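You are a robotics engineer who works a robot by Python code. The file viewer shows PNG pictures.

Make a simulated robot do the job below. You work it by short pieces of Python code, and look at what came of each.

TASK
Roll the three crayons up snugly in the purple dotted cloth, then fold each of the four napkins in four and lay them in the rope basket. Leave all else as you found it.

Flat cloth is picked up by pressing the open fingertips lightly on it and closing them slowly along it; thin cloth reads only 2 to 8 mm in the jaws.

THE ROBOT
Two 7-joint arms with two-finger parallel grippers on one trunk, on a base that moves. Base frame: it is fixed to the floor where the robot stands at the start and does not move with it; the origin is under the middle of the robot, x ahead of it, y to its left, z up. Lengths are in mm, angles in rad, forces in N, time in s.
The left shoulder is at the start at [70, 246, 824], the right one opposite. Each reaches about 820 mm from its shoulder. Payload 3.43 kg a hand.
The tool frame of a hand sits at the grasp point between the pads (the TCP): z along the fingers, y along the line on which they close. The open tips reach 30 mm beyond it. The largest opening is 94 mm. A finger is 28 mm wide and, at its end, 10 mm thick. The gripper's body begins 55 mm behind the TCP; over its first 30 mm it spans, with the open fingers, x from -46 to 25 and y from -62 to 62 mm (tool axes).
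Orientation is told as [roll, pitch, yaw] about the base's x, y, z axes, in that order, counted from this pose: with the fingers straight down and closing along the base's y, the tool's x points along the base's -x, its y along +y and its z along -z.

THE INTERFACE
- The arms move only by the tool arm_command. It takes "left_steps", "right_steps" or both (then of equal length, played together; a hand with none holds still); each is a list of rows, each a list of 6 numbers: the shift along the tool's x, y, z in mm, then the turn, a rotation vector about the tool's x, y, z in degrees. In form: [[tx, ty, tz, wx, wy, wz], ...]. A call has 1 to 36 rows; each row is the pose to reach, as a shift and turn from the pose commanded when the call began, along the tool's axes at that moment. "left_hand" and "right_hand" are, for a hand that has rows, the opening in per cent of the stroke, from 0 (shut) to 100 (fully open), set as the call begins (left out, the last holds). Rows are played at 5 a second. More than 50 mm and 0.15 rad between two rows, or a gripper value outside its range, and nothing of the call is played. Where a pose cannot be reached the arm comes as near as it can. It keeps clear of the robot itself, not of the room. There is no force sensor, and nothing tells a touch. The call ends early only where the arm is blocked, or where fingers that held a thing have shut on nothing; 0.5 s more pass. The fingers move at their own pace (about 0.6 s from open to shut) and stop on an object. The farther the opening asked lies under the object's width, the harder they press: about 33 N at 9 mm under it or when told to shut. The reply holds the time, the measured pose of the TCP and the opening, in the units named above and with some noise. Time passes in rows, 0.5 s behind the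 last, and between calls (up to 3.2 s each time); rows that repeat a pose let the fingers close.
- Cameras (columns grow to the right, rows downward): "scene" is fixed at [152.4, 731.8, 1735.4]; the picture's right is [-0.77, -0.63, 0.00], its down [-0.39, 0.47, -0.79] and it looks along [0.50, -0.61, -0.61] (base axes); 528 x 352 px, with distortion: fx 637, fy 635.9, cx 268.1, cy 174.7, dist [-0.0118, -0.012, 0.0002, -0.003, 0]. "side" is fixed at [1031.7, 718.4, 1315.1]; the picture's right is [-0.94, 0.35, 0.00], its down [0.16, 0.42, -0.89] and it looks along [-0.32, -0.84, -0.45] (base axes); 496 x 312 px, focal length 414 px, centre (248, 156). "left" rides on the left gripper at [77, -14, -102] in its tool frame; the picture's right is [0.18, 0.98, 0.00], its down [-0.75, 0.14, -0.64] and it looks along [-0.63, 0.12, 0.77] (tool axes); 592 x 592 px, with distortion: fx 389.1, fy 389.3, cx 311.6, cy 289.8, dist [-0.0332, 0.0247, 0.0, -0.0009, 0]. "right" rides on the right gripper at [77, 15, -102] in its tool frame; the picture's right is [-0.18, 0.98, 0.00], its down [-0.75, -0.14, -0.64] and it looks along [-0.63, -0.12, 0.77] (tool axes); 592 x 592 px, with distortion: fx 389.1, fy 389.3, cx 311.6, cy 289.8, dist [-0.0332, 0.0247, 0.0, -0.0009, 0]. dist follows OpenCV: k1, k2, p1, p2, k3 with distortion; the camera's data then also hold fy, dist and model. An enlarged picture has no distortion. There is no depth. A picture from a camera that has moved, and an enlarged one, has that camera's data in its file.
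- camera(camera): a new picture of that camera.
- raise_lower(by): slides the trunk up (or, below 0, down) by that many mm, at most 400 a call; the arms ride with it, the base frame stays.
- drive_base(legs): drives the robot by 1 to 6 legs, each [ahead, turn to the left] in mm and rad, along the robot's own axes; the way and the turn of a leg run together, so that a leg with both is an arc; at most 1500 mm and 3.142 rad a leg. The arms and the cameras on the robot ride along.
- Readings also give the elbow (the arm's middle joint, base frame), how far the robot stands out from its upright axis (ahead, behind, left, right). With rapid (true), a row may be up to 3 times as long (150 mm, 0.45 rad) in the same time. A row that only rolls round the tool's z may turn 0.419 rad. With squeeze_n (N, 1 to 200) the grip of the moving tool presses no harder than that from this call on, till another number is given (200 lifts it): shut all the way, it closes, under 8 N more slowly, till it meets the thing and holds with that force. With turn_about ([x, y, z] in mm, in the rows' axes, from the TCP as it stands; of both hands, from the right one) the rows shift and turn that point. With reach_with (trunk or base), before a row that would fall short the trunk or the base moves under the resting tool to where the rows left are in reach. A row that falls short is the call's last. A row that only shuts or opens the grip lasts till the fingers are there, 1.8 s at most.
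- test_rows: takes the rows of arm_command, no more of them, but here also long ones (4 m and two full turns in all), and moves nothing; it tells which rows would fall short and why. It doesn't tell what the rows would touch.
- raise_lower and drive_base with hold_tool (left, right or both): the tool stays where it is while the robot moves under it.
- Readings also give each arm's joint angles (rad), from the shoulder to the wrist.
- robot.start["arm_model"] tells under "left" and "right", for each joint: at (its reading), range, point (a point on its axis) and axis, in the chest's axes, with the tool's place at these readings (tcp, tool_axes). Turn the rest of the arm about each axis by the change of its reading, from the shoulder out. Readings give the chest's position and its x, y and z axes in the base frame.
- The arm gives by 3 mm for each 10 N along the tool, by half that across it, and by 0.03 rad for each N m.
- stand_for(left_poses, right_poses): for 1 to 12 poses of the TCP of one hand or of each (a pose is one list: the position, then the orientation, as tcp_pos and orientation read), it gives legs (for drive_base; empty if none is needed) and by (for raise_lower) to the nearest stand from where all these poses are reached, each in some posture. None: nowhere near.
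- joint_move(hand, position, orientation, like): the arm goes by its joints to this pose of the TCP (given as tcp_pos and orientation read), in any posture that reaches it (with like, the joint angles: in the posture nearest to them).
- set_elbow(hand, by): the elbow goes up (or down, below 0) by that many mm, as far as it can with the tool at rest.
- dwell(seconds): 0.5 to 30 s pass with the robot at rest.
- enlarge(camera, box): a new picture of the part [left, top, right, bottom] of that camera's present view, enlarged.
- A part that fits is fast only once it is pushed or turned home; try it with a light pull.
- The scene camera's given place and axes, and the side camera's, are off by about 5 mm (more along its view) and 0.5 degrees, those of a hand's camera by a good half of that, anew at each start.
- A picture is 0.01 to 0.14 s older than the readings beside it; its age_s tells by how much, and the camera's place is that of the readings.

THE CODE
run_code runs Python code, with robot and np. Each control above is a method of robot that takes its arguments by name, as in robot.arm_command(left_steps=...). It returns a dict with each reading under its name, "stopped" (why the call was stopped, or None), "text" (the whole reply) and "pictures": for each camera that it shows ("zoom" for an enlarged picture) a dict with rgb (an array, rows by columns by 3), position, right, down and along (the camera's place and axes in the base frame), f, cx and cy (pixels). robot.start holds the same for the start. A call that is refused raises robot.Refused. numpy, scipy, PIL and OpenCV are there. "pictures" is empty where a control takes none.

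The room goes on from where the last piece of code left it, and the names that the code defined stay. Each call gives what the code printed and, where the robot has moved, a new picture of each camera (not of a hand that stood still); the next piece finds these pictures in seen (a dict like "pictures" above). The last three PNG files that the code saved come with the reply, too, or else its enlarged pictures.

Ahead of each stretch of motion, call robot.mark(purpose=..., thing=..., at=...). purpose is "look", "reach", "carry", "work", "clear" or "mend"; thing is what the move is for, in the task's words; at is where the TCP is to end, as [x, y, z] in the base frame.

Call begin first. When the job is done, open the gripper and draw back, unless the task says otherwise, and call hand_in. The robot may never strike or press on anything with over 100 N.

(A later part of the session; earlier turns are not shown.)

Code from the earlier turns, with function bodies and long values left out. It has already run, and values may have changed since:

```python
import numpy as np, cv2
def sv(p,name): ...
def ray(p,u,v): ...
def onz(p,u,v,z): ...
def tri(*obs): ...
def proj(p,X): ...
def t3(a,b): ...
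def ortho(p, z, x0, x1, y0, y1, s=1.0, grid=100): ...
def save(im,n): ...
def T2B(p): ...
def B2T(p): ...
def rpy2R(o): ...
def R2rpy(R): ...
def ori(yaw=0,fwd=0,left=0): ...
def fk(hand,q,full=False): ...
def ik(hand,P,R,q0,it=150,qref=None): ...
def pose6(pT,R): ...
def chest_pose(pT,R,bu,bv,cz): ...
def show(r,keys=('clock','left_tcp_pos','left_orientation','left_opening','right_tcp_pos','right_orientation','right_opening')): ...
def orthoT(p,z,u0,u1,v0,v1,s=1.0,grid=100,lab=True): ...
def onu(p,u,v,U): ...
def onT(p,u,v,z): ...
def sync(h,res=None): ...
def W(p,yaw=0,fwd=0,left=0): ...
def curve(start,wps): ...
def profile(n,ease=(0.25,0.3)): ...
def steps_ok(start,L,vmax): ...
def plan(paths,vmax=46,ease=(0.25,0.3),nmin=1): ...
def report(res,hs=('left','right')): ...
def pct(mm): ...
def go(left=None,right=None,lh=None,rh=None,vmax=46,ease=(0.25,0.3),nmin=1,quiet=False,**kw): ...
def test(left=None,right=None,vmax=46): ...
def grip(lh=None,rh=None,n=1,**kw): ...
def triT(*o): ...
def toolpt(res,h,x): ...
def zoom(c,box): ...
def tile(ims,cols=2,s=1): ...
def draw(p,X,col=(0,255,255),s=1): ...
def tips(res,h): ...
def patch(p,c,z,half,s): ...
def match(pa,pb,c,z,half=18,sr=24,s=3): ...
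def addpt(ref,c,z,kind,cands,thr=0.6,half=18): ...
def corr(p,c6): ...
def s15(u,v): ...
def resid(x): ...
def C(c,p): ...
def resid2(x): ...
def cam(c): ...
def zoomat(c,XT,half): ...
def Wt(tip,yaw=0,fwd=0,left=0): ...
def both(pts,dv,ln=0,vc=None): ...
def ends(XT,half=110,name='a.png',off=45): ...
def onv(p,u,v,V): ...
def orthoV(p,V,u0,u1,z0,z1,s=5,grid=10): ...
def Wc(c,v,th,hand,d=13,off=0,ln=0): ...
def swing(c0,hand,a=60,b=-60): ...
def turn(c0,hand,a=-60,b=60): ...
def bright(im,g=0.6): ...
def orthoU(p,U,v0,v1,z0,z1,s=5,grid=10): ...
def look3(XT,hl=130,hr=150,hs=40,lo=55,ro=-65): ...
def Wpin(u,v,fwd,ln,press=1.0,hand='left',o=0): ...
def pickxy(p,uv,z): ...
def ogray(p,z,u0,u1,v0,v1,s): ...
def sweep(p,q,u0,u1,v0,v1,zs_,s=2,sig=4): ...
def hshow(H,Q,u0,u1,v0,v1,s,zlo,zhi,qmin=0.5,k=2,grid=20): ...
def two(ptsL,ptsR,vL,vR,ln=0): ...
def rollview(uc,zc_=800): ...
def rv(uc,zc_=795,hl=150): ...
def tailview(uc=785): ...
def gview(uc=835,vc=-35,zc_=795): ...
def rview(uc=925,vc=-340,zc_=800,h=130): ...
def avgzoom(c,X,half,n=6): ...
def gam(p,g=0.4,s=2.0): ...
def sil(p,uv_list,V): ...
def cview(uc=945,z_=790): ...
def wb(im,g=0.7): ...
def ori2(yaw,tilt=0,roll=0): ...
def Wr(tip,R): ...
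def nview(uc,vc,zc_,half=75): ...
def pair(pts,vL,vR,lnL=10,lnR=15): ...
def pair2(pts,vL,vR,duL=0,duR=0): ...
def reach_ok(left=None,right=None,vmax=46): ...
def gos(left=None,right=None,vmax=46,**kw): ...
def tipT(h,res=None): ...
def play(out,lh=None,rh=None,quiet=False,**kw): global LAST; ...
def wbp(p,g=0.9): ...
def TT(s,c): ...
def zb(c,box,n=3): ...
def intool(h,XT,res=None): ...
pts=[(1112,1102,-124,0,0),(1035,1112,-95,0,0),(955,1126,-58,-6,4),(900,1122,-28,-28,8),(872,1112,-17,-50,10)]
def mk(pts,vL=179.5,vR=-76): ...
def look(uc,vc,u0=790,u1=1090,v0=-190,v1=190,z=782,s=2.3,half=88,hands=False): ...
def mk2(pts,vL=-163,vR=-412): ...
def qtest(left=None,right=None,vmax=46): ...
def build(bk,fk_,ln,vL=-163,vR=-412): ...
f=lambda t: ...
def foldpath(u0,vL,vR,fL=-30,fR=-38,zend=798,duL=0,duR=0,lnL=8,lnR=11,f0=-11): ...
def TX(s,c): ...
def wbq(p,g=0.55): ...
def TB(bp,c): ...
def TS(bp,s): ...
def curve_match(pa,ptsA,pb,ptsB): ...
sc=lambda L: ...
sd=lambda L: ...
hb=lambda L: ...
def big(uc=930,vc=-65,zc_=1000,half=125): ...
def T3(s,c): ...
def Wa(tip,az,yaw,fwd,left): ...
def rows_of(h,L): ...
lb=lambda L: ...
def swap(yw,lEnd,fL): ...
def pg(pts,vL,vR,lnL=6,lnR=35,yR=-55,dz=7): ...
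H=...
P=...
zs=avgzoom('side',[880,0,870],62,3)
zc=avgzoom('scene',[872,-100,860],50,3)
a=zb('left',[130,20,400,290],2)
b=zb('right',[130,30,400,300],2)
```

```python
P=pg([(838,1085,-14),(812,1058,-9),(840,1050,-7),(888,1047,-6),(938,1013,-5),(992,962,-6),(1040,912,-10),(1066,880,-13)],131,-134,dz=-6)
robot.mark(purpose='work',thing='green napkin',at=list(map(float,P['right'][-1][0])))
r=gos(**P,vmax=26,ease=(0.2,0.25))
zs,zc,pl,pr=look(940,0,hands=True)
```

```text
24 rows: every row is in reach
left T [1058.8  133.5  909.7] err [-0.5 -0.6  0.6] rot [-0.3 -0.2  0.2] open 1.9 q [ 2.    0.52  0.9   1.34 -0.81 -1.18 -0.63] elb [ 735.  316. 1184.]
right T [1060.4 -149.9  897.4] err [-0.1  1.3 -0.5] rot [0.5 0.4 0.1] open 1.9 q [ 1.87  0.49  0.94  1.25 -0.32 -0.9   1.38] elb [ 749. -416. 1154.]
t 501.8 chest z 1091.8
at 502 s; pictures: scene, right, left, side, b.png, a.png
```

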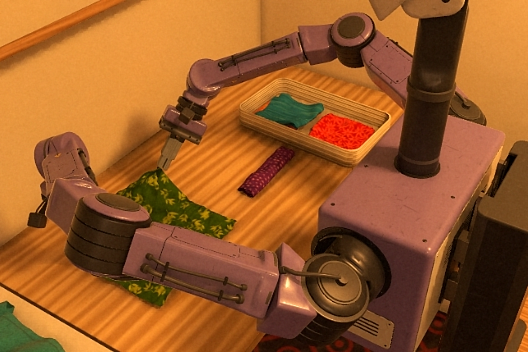

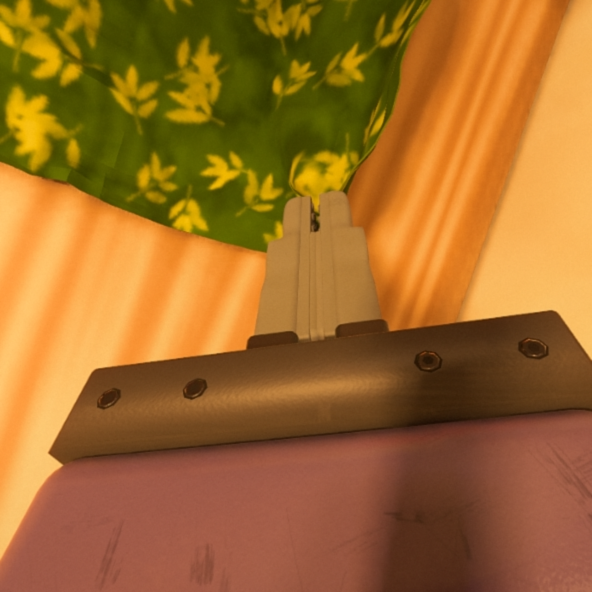

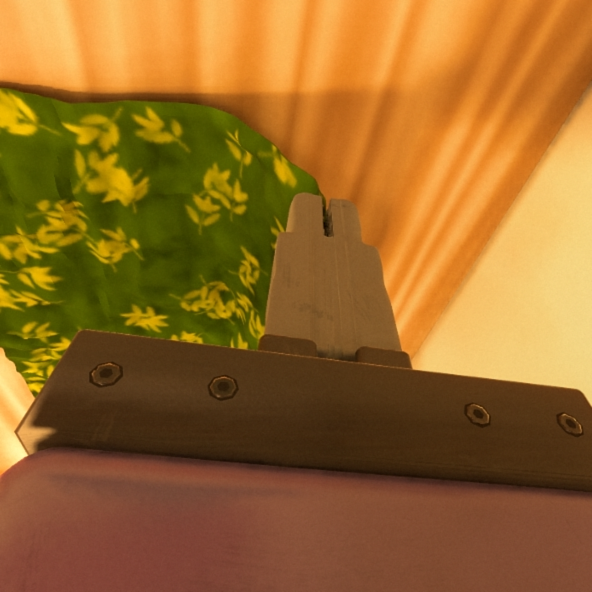

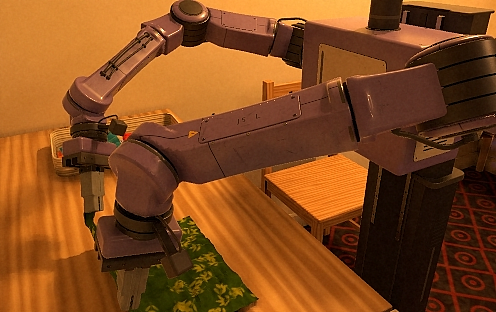

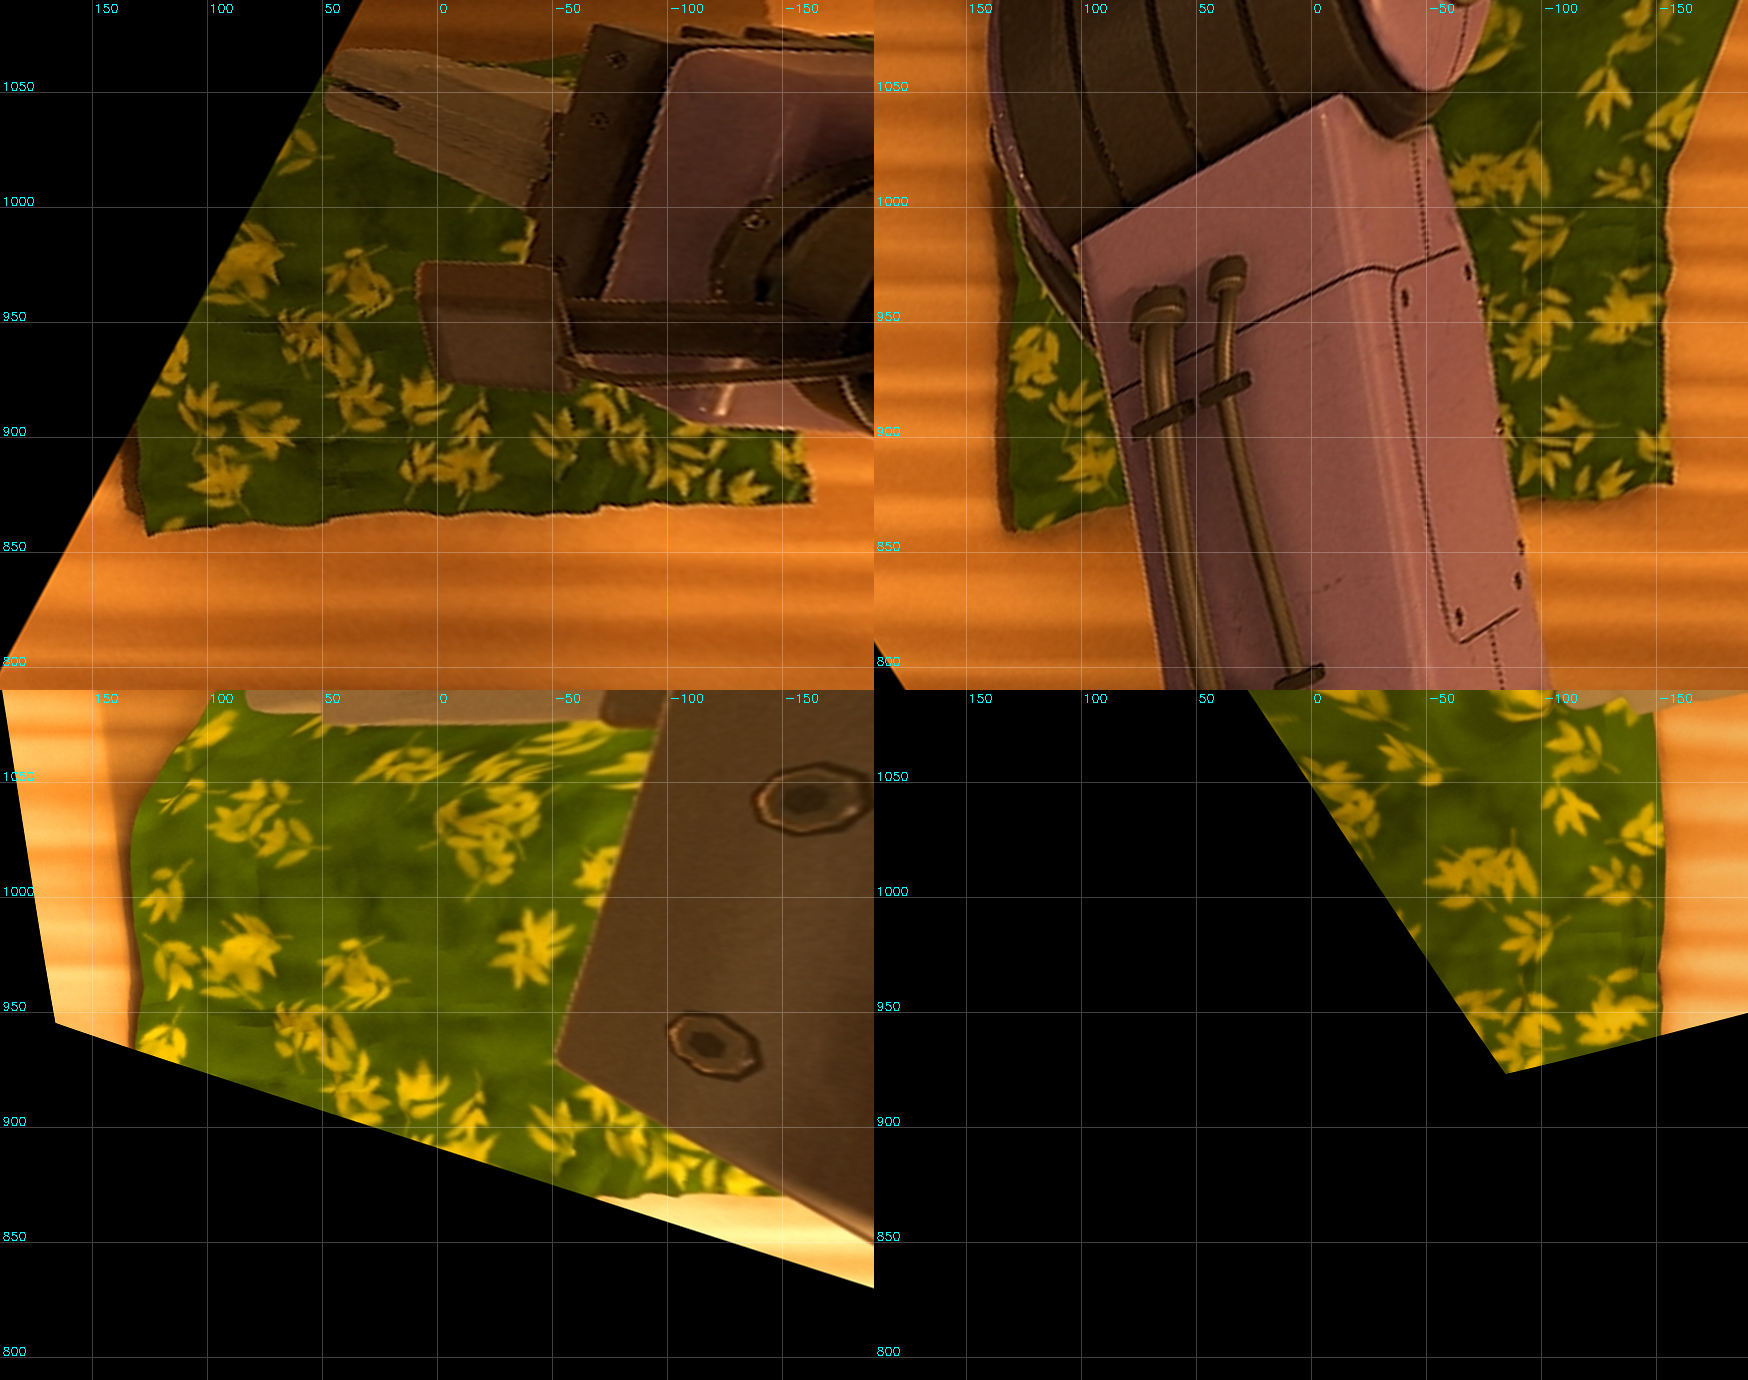

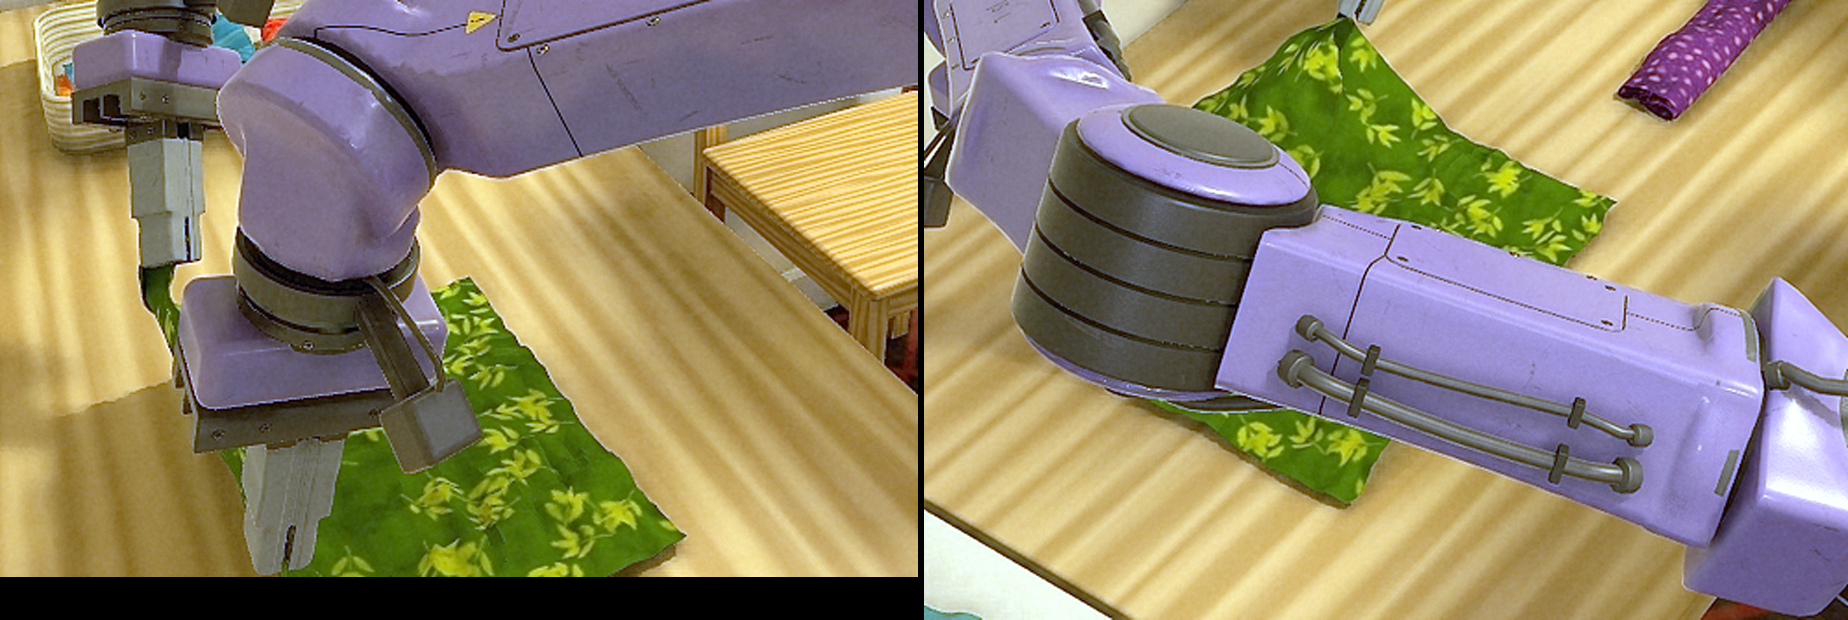

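```python
import inspect
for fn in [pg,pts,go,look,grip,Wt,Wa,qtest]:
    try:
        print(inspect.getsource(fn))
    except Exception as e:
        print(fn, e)
print(tipT('left'),tipT('right'))
look(950,0,790,1120,hands=True)
```

```text
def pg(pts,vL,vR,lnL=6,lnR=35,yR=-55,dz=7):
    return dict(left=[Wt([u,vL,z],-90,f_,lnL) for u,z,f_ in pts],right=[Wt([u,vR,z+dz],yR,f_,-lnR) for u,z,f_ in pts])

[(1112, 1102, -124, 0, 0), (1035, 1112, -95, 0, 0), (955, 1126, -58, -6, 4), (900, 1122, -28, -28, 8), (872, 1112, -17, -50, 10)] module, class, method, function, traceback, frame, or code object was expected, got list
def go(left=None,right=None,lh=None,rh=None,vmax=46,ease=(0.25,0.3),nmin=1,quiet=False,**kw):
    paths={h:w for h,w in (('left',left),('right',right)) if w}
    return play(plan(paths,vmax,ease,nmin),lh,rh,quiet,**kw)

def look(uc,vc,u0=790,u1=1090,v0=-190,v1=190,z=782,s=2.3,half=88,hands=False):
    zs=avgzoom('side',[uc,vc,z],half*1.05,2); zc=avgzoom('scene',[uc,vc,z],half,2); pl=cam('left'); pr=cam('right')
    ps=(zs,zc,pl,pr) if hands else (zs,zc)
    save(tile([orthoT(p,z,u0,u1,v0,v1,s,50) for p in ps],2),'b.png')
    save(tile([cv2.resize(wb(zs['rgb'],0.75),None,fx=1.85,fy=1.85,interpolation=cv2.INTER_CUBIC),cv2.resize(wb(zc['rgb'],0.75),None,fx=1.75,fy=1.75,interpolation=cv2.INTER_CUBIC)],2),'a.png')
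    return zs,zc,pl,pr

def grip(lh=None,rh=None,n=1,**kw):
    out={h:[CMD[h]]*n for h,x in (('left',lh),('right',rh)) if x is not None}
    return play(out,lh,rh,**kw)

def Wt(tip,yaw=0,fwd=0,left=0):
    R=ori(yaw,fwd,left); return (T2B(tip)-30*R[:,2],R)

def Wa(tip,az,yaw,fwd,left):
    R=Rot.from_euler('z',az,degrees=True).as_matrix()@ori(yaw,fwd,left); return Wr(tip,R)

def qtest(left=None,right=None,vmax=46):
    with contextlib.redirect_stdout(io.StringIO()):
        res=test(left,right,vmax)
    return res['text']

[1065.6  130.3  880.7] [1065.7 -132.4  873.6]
at 502 s; pictures: b.png, a.png
```

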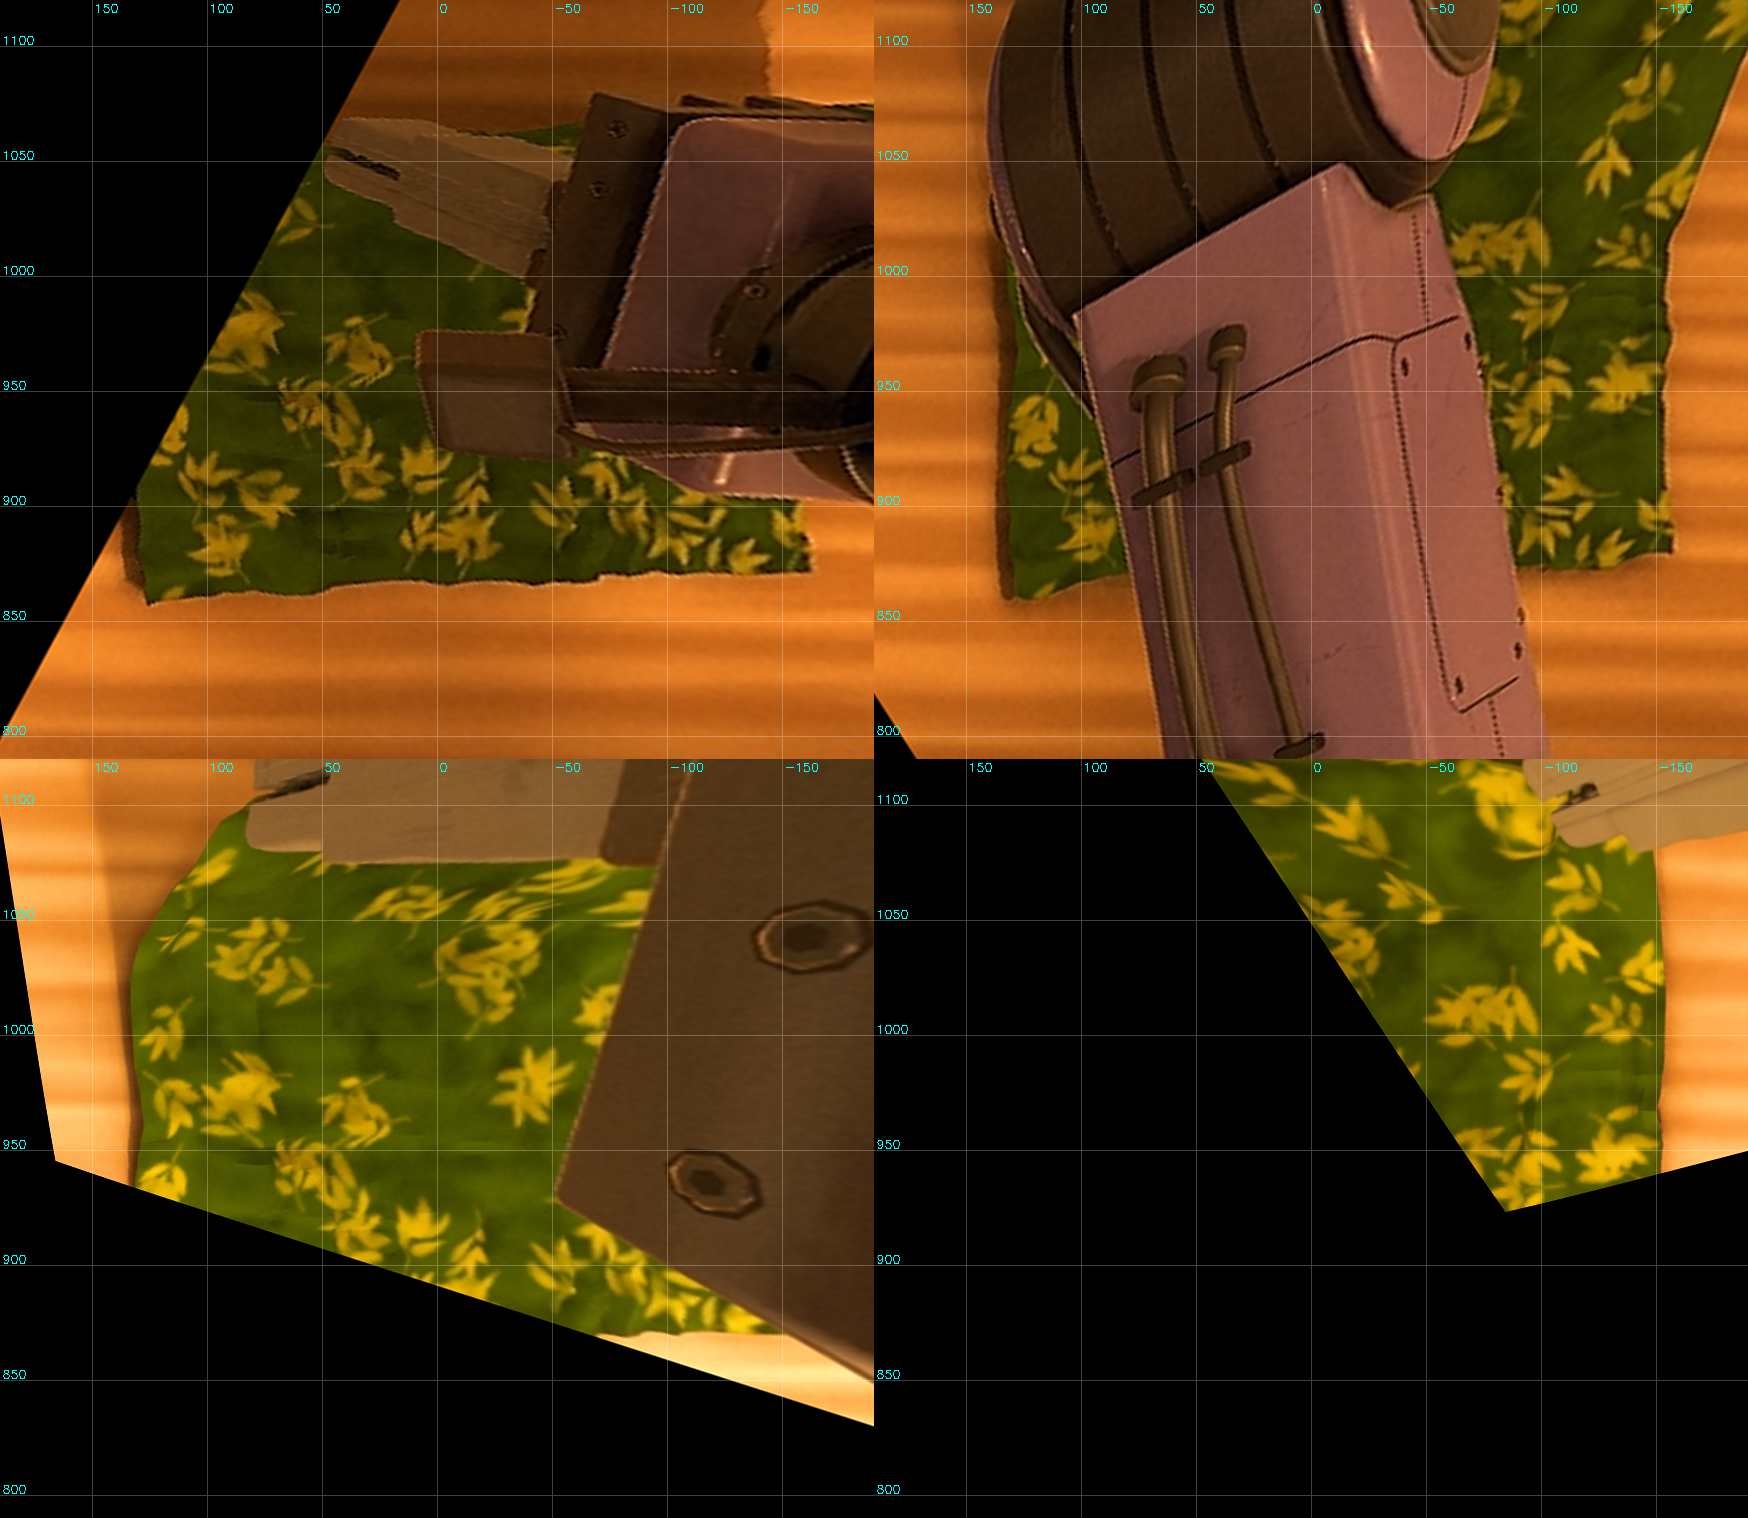

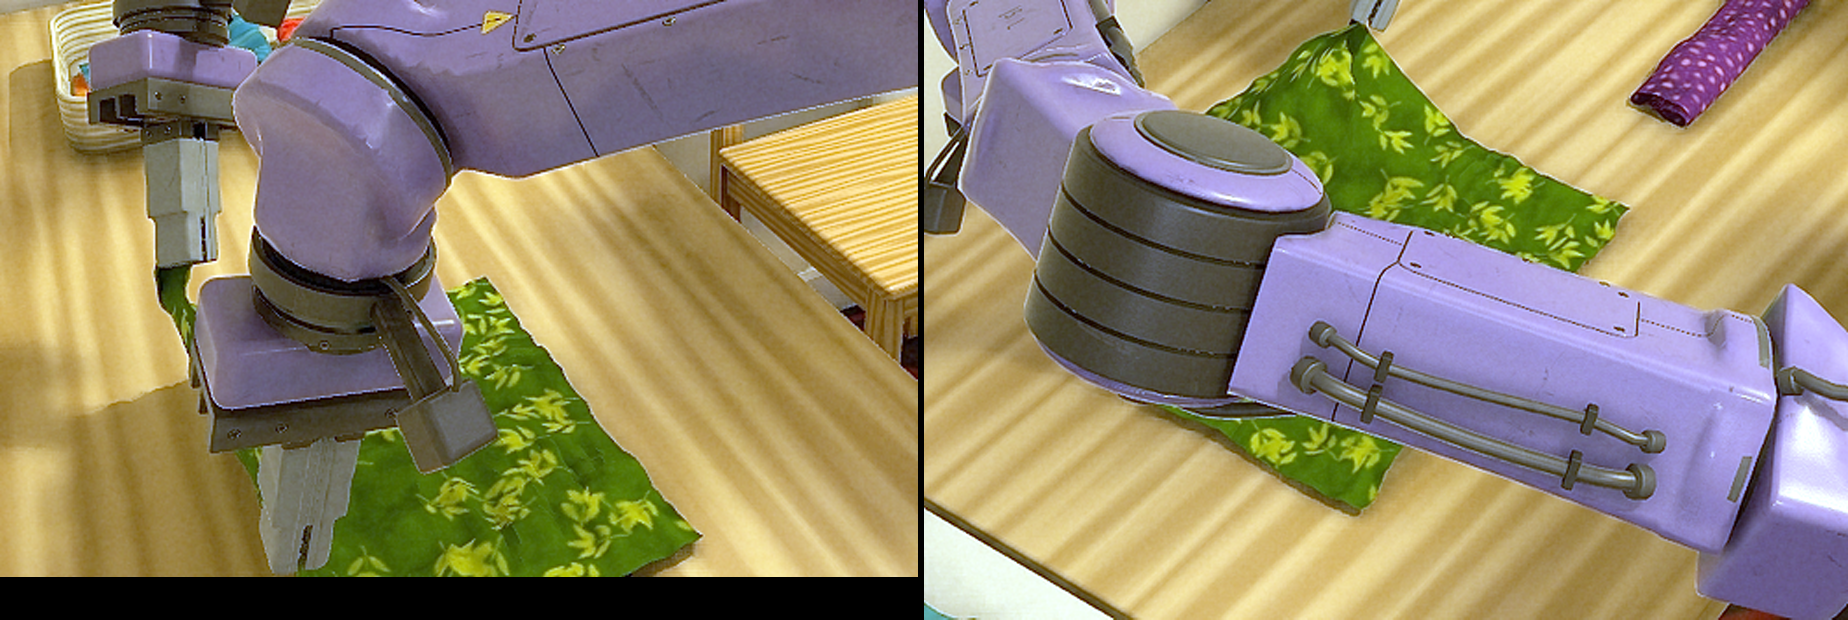

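```python
def gfold(uL0,uR0,vL=122,vR=-141,zendL=798,zendR=800):
    P=[(188,893,-14),(128,893,-20),(68,858,-26),(33,821,-30),(16,798,-32)]
    L=[];R=[]
    for i,(du,z,f_) in enumerate(P):
        a=min(1,(i+1)/3)
        vl=131+(vL-131)*a; vr=-133+(vR+133)*a
        ul=uL0+du; ur=uL0+(uR0-uL0)*a+du
        zl=z; zr=z-4*(1-a)
        if i==len(P)-1: zl=zendL; zr=zendR
        L.append(Wt([ul,vl,zl],-90,f_,6)); R.append(Wt([ur,vr,zr],-55,f_,-35))
    return dict(left=L,right=R)
F=gfold(860,874)
print(qtest(**F))
```

```text
every row is in reach
at 502 s; pictures: scene, side
```

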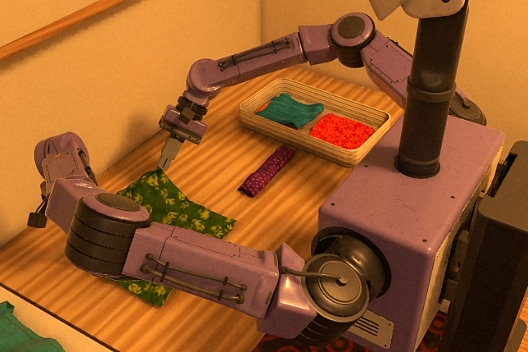

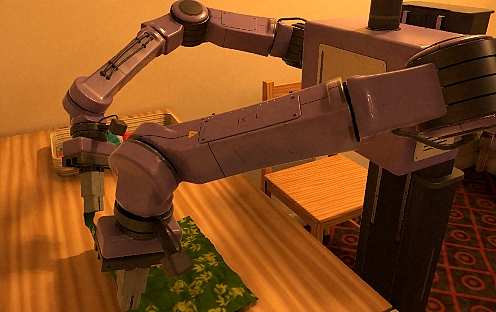

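```python
robot.mark(purpose='work',thing='green napkin (first fold)',at=list(map(float,F['right'][-1][0])))
go(**F,vmax=26,ease=(0.2,0.35))
print(tipT('left'),tipT('right'))
zs,zc,pl,pr=look(900,0,790,1060,hands=True)
```

```text
left T [860.1 123.7 824.4] err [-0.1 -1.5  1.1] rot [-0.6 -0.1  0.2] open 1.9 q [ 2.17  0.86  0.57  2.36 -2.15 -0.96  0.49] elb [ 670.  399. 1185.]
right T [ 876.5 -157.9  820.7] err [-0.4  0.3 -0.1] rot [0.2 0.4 0.2] open 1.9 q [ 2.3   0.36  0.26  2.2  -0.93  0.44  1.31] elb [ 712. -396. 1252.]
t 505.0 chest z 1092.1
[875.9 120.3 799.2] [ 889.3 -140.6  799.8]
at 505 s; pictures: scene, right, left, side, b.png, a.png
```

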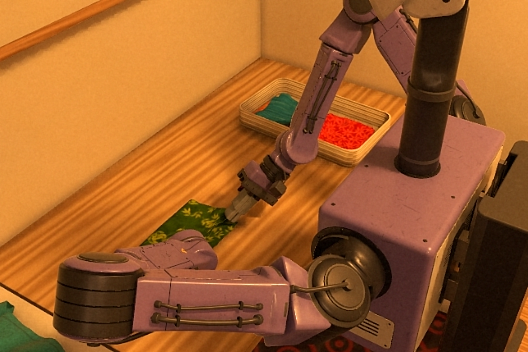

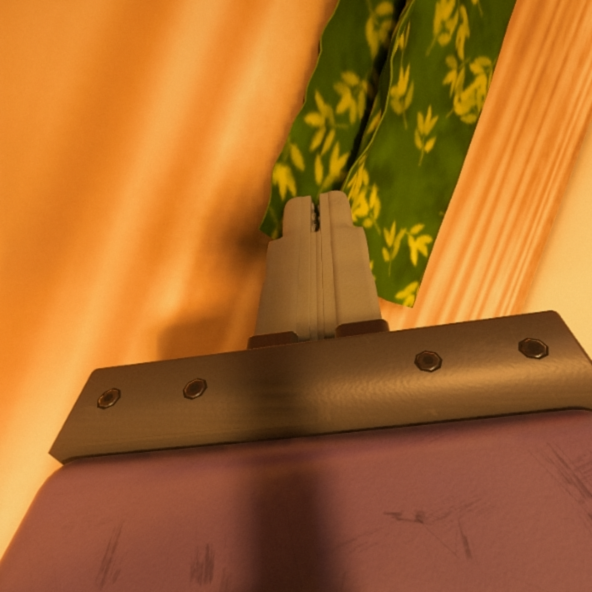

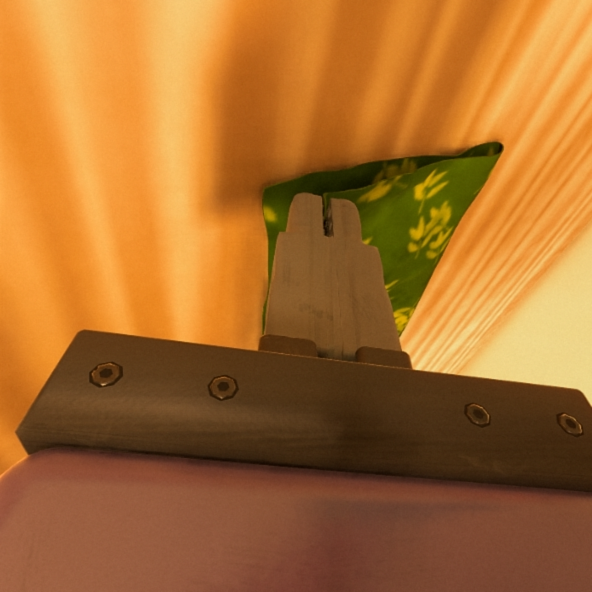

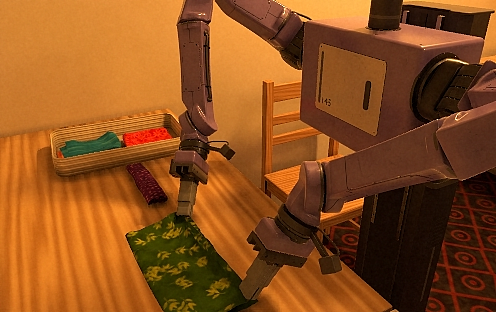

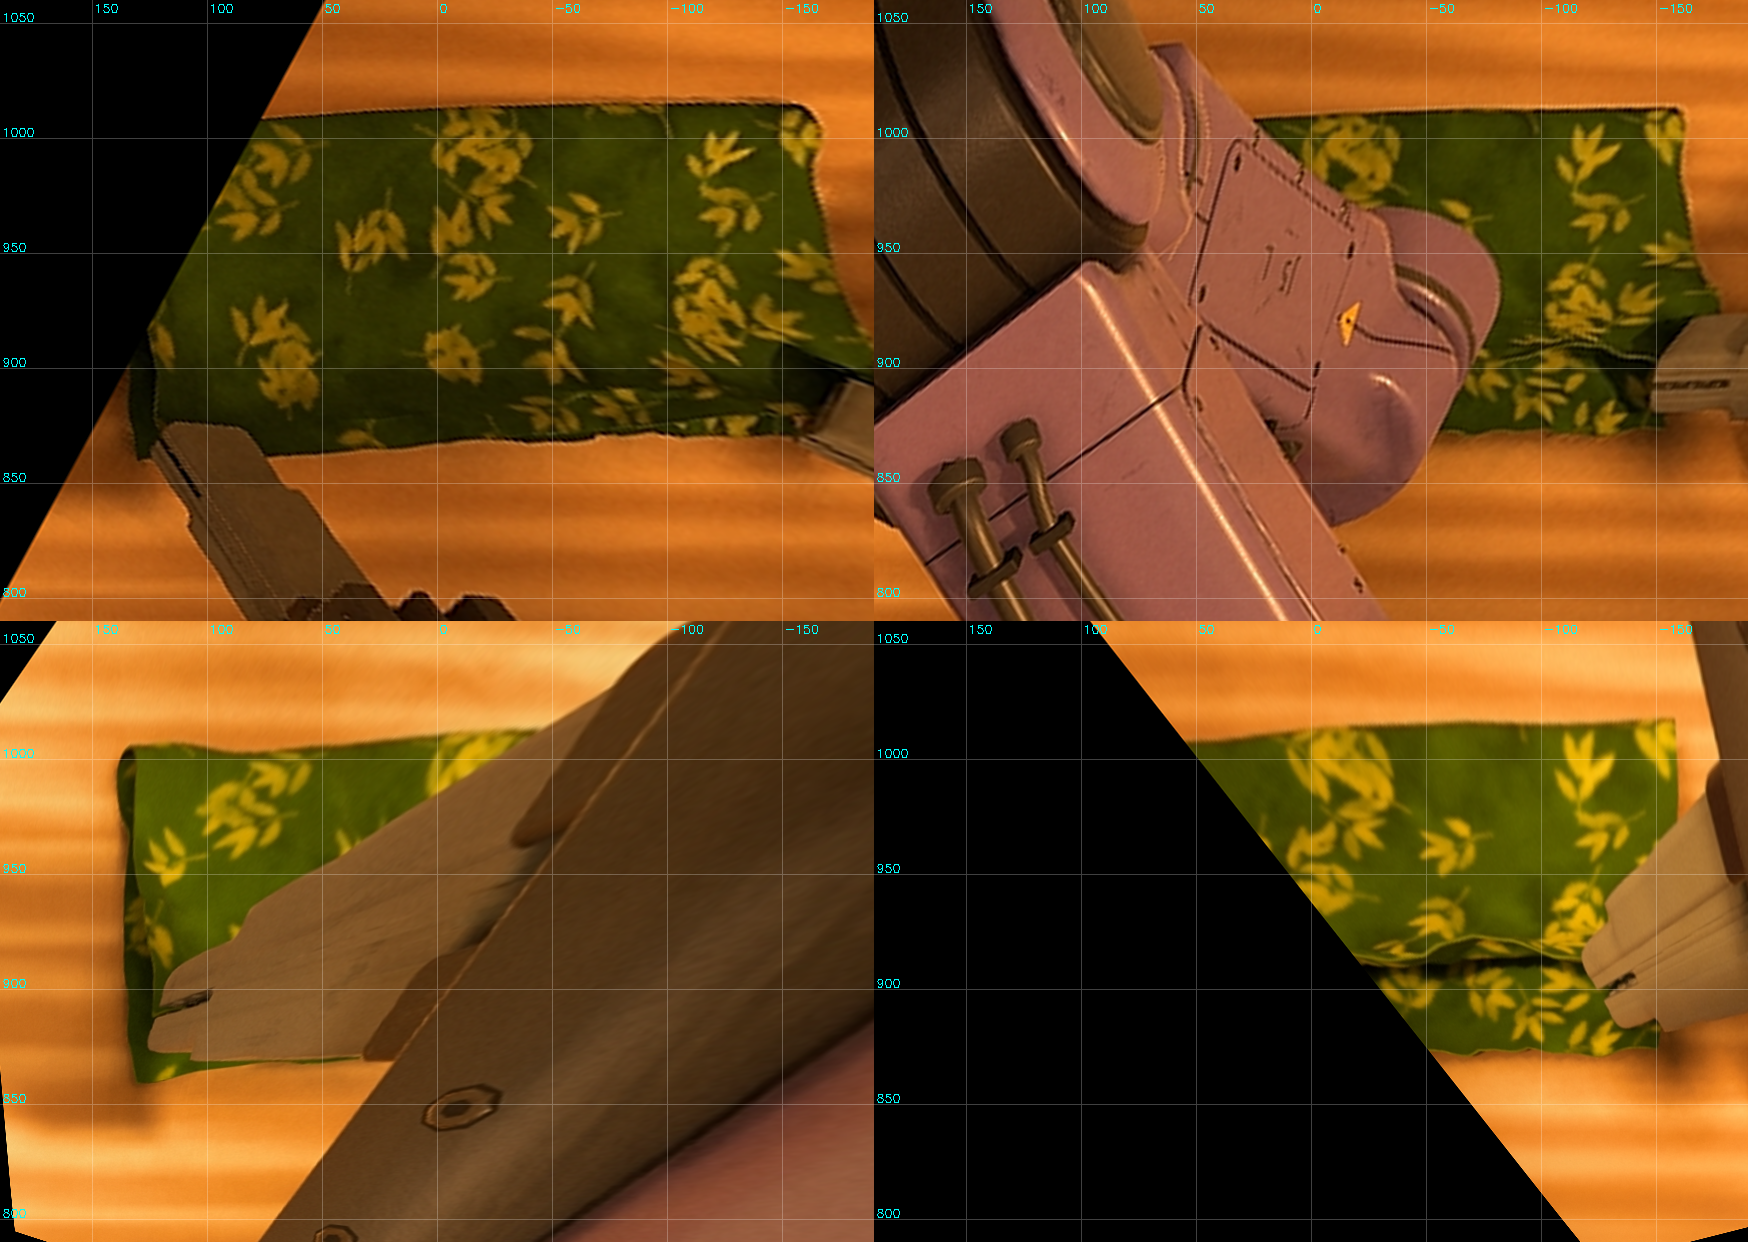

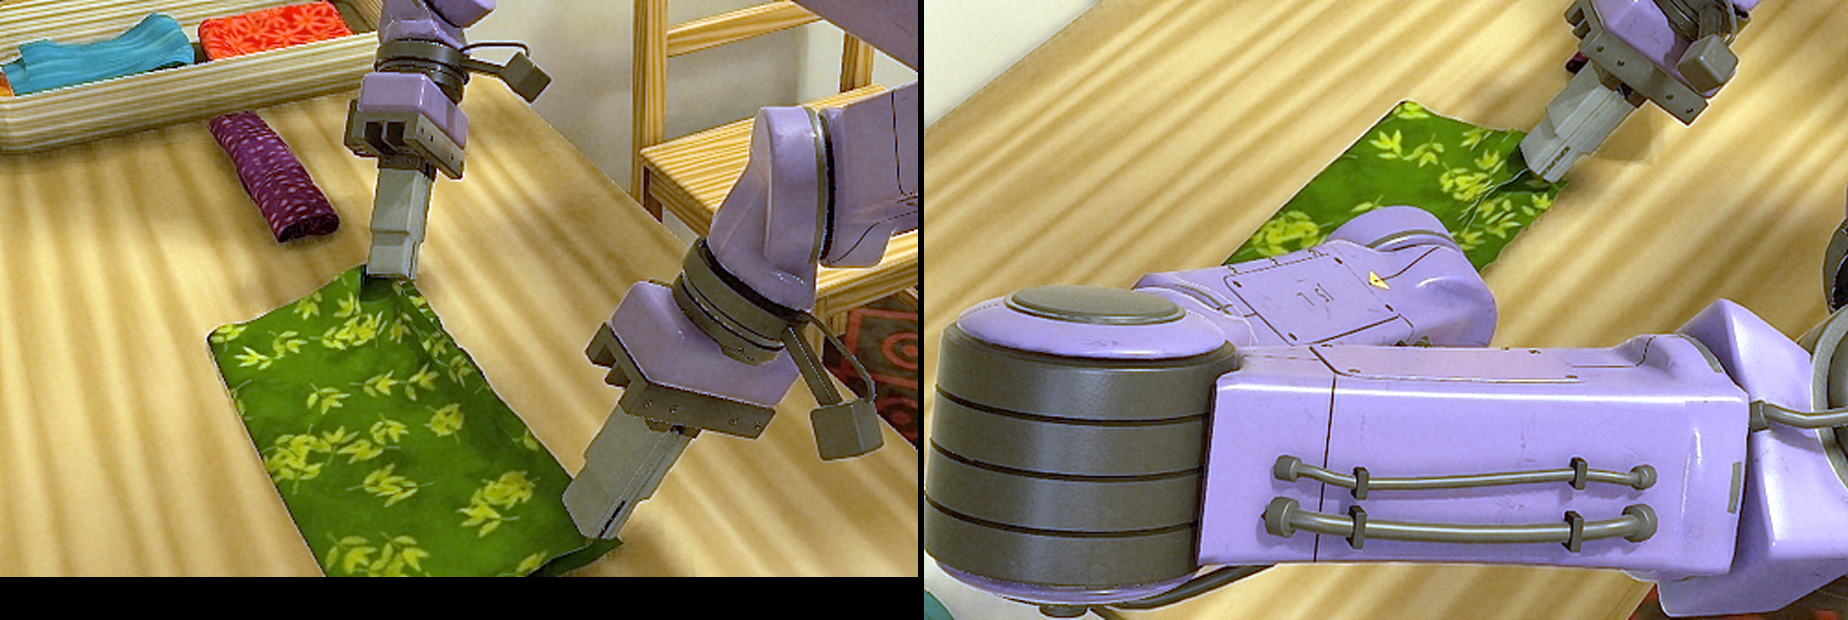

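```python
z1=avgzoom('side',[895,-140,800],30,3); z2=avgzoom('scene',[895,-140,800],28,3)
z3=robot.enlarge(camera='right',box=[230,60,480,310])['pictures']['zoom']
ims=[cv2.resize(wb(z['rgb'],0.7),(800,int(800*z['rgb'].shape[0]/z['rgb'].shape[1])),interpolation=cv2.INTER_CUBIC) for z in (z1,z2,z3)]
save(tile(ims,2),'a.png')
```

```text
at 505 s; pictures: a.png
```

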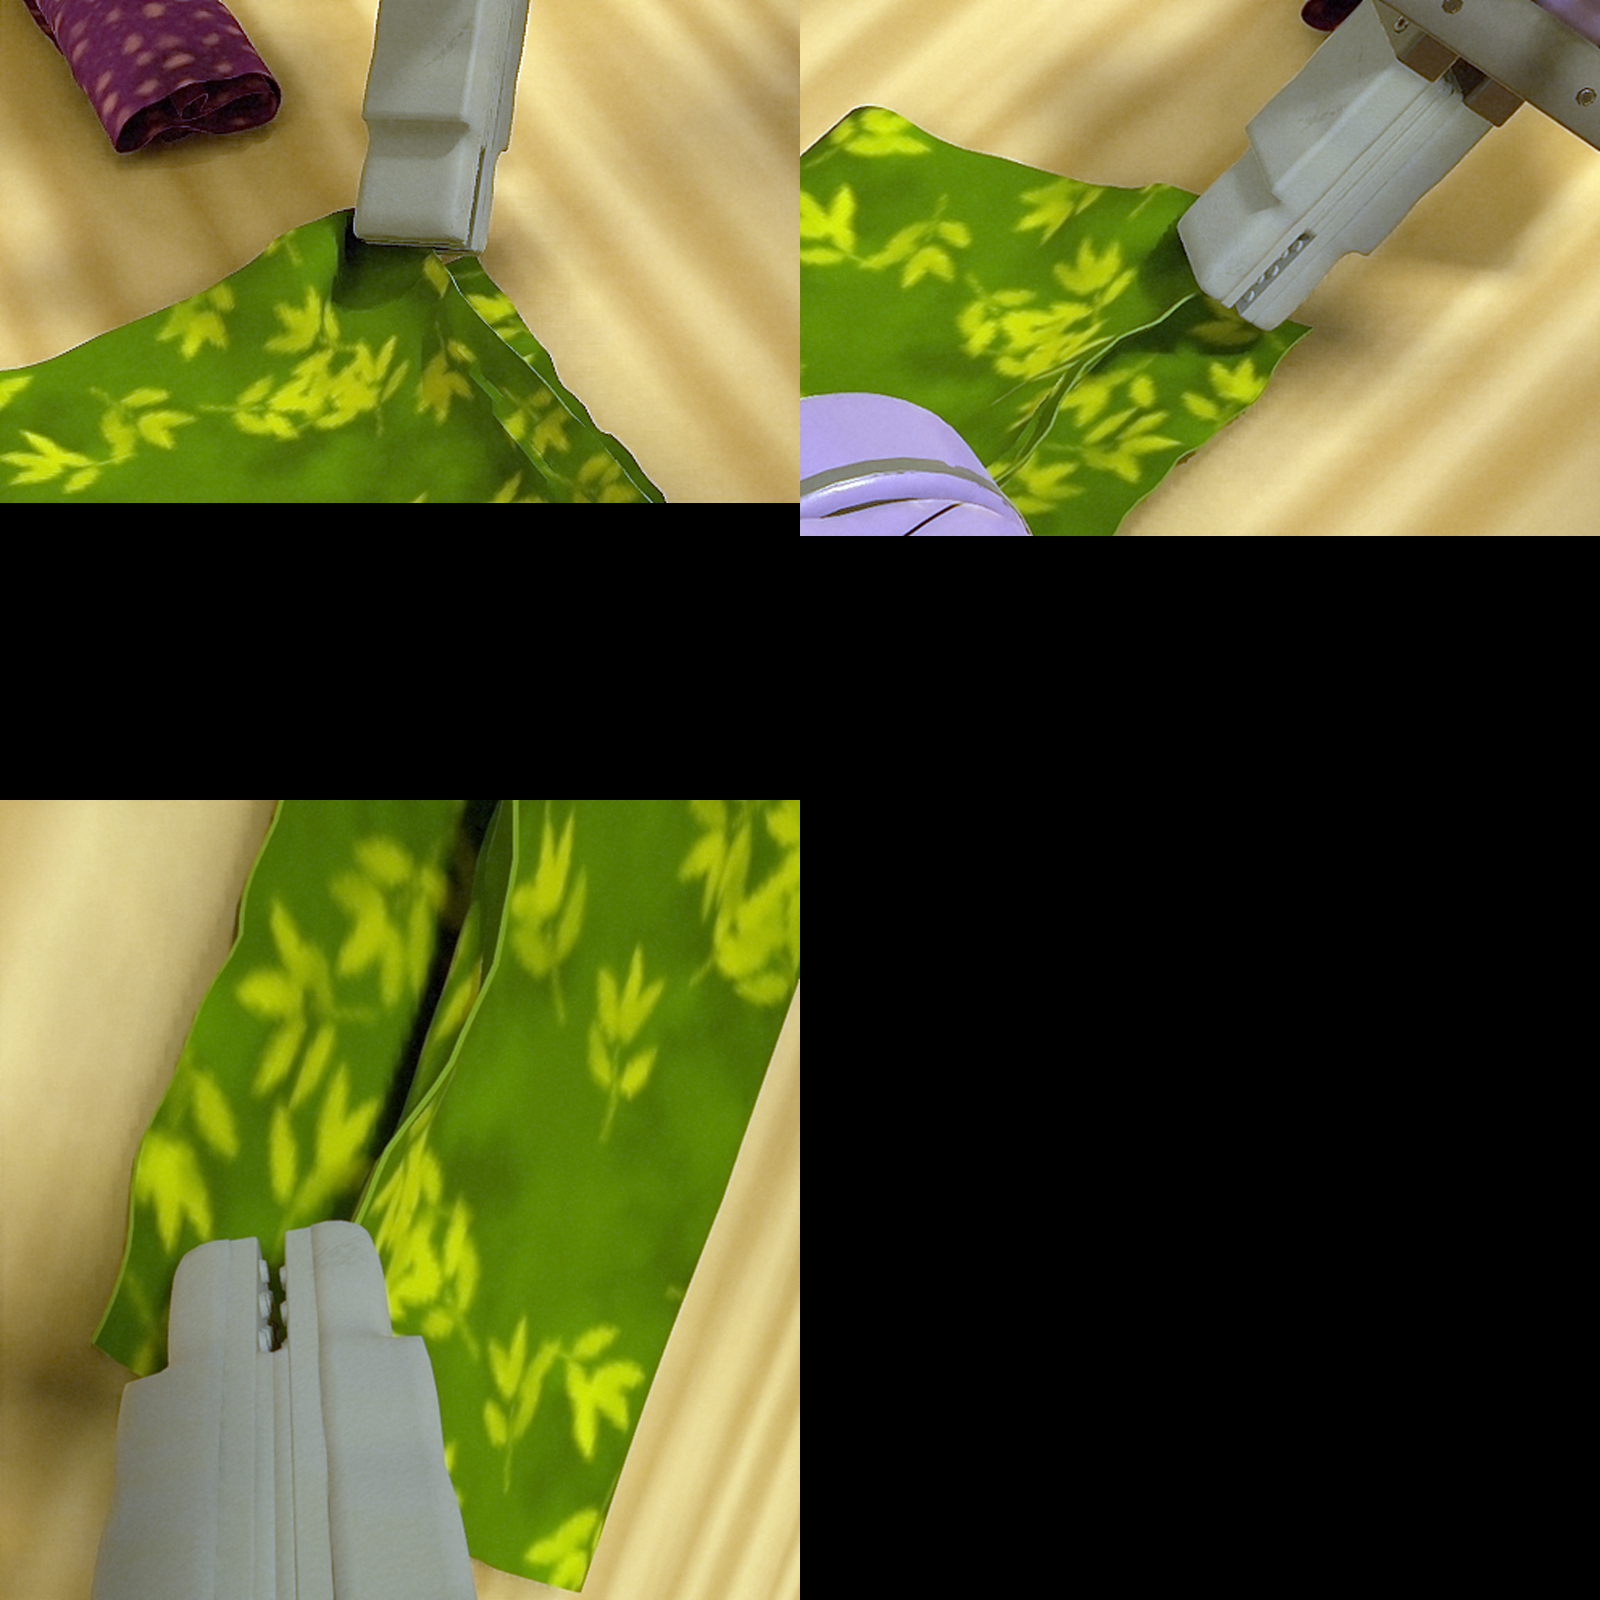

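```python
L=[Wt([873,121,796],-90,-35,6)]; R=[Wt([880,-141,797],-55,-36,-35)]
print(qtest(left=L,right=R))
robot.mark(purpose='work',thing='green napkin (first fold)',at=list(map(float,R[-1][0])))
go(left=L,right=R,vmax=8,ease=(0.2,0.3),quiet=True)
robot.mark(purpose='clear',thing='green napkin',at=list(map(float,Wt([900,-60,870],0)[0])))
grip(lh=14,rh=14,quiet=True)
def back(W,d):
    return (W[0]-d*W[1][:,2],W[1])
L2=[back(L[0],14),back(L[0],40),Wt([860,160,880],-90,-20,6),Wt([895,215,945],-90,-8,6)]
R2=[back(R[0],14),back(R[0],40),Wt([865,-150,870],-40,-20,-20),Wt([915,-60,880],-10,-4,-5),Wt([936,-12,855],1,0,0)]
print(qtest(left=L2,right=R2))
go(left=L2,right=R2,vmax=32,ease=(0.35,0.3))
zs,zc,pl,pr=look(930,0,790,1060,hands=True)
```

```text
every row is in reach
every row is in reach
left T [889.9 218.1 975.1] err [-0.9 -0.1  0.6] rot [ 0.2 -0.2  0.2] open 13.7 q [ 2.65  0.99  0.53  2.02 -0.75 -1.36 -0.5 ] elb [ 593.  425. 1231.]
right T [936.  -12.4 884.5] err [ 0.  -0.4 -0.5] rot [ 0.1  0.2 -0.1] open 14.1 q [ 2.12 -0.13  0.76  1.3  -0.33 -1.23  1.25] elb [ 742. -244. 1222.]
t 510.7 chest z 1091.5
at 511 s; pictures: scene, right, left, side, b.png, a.png
```

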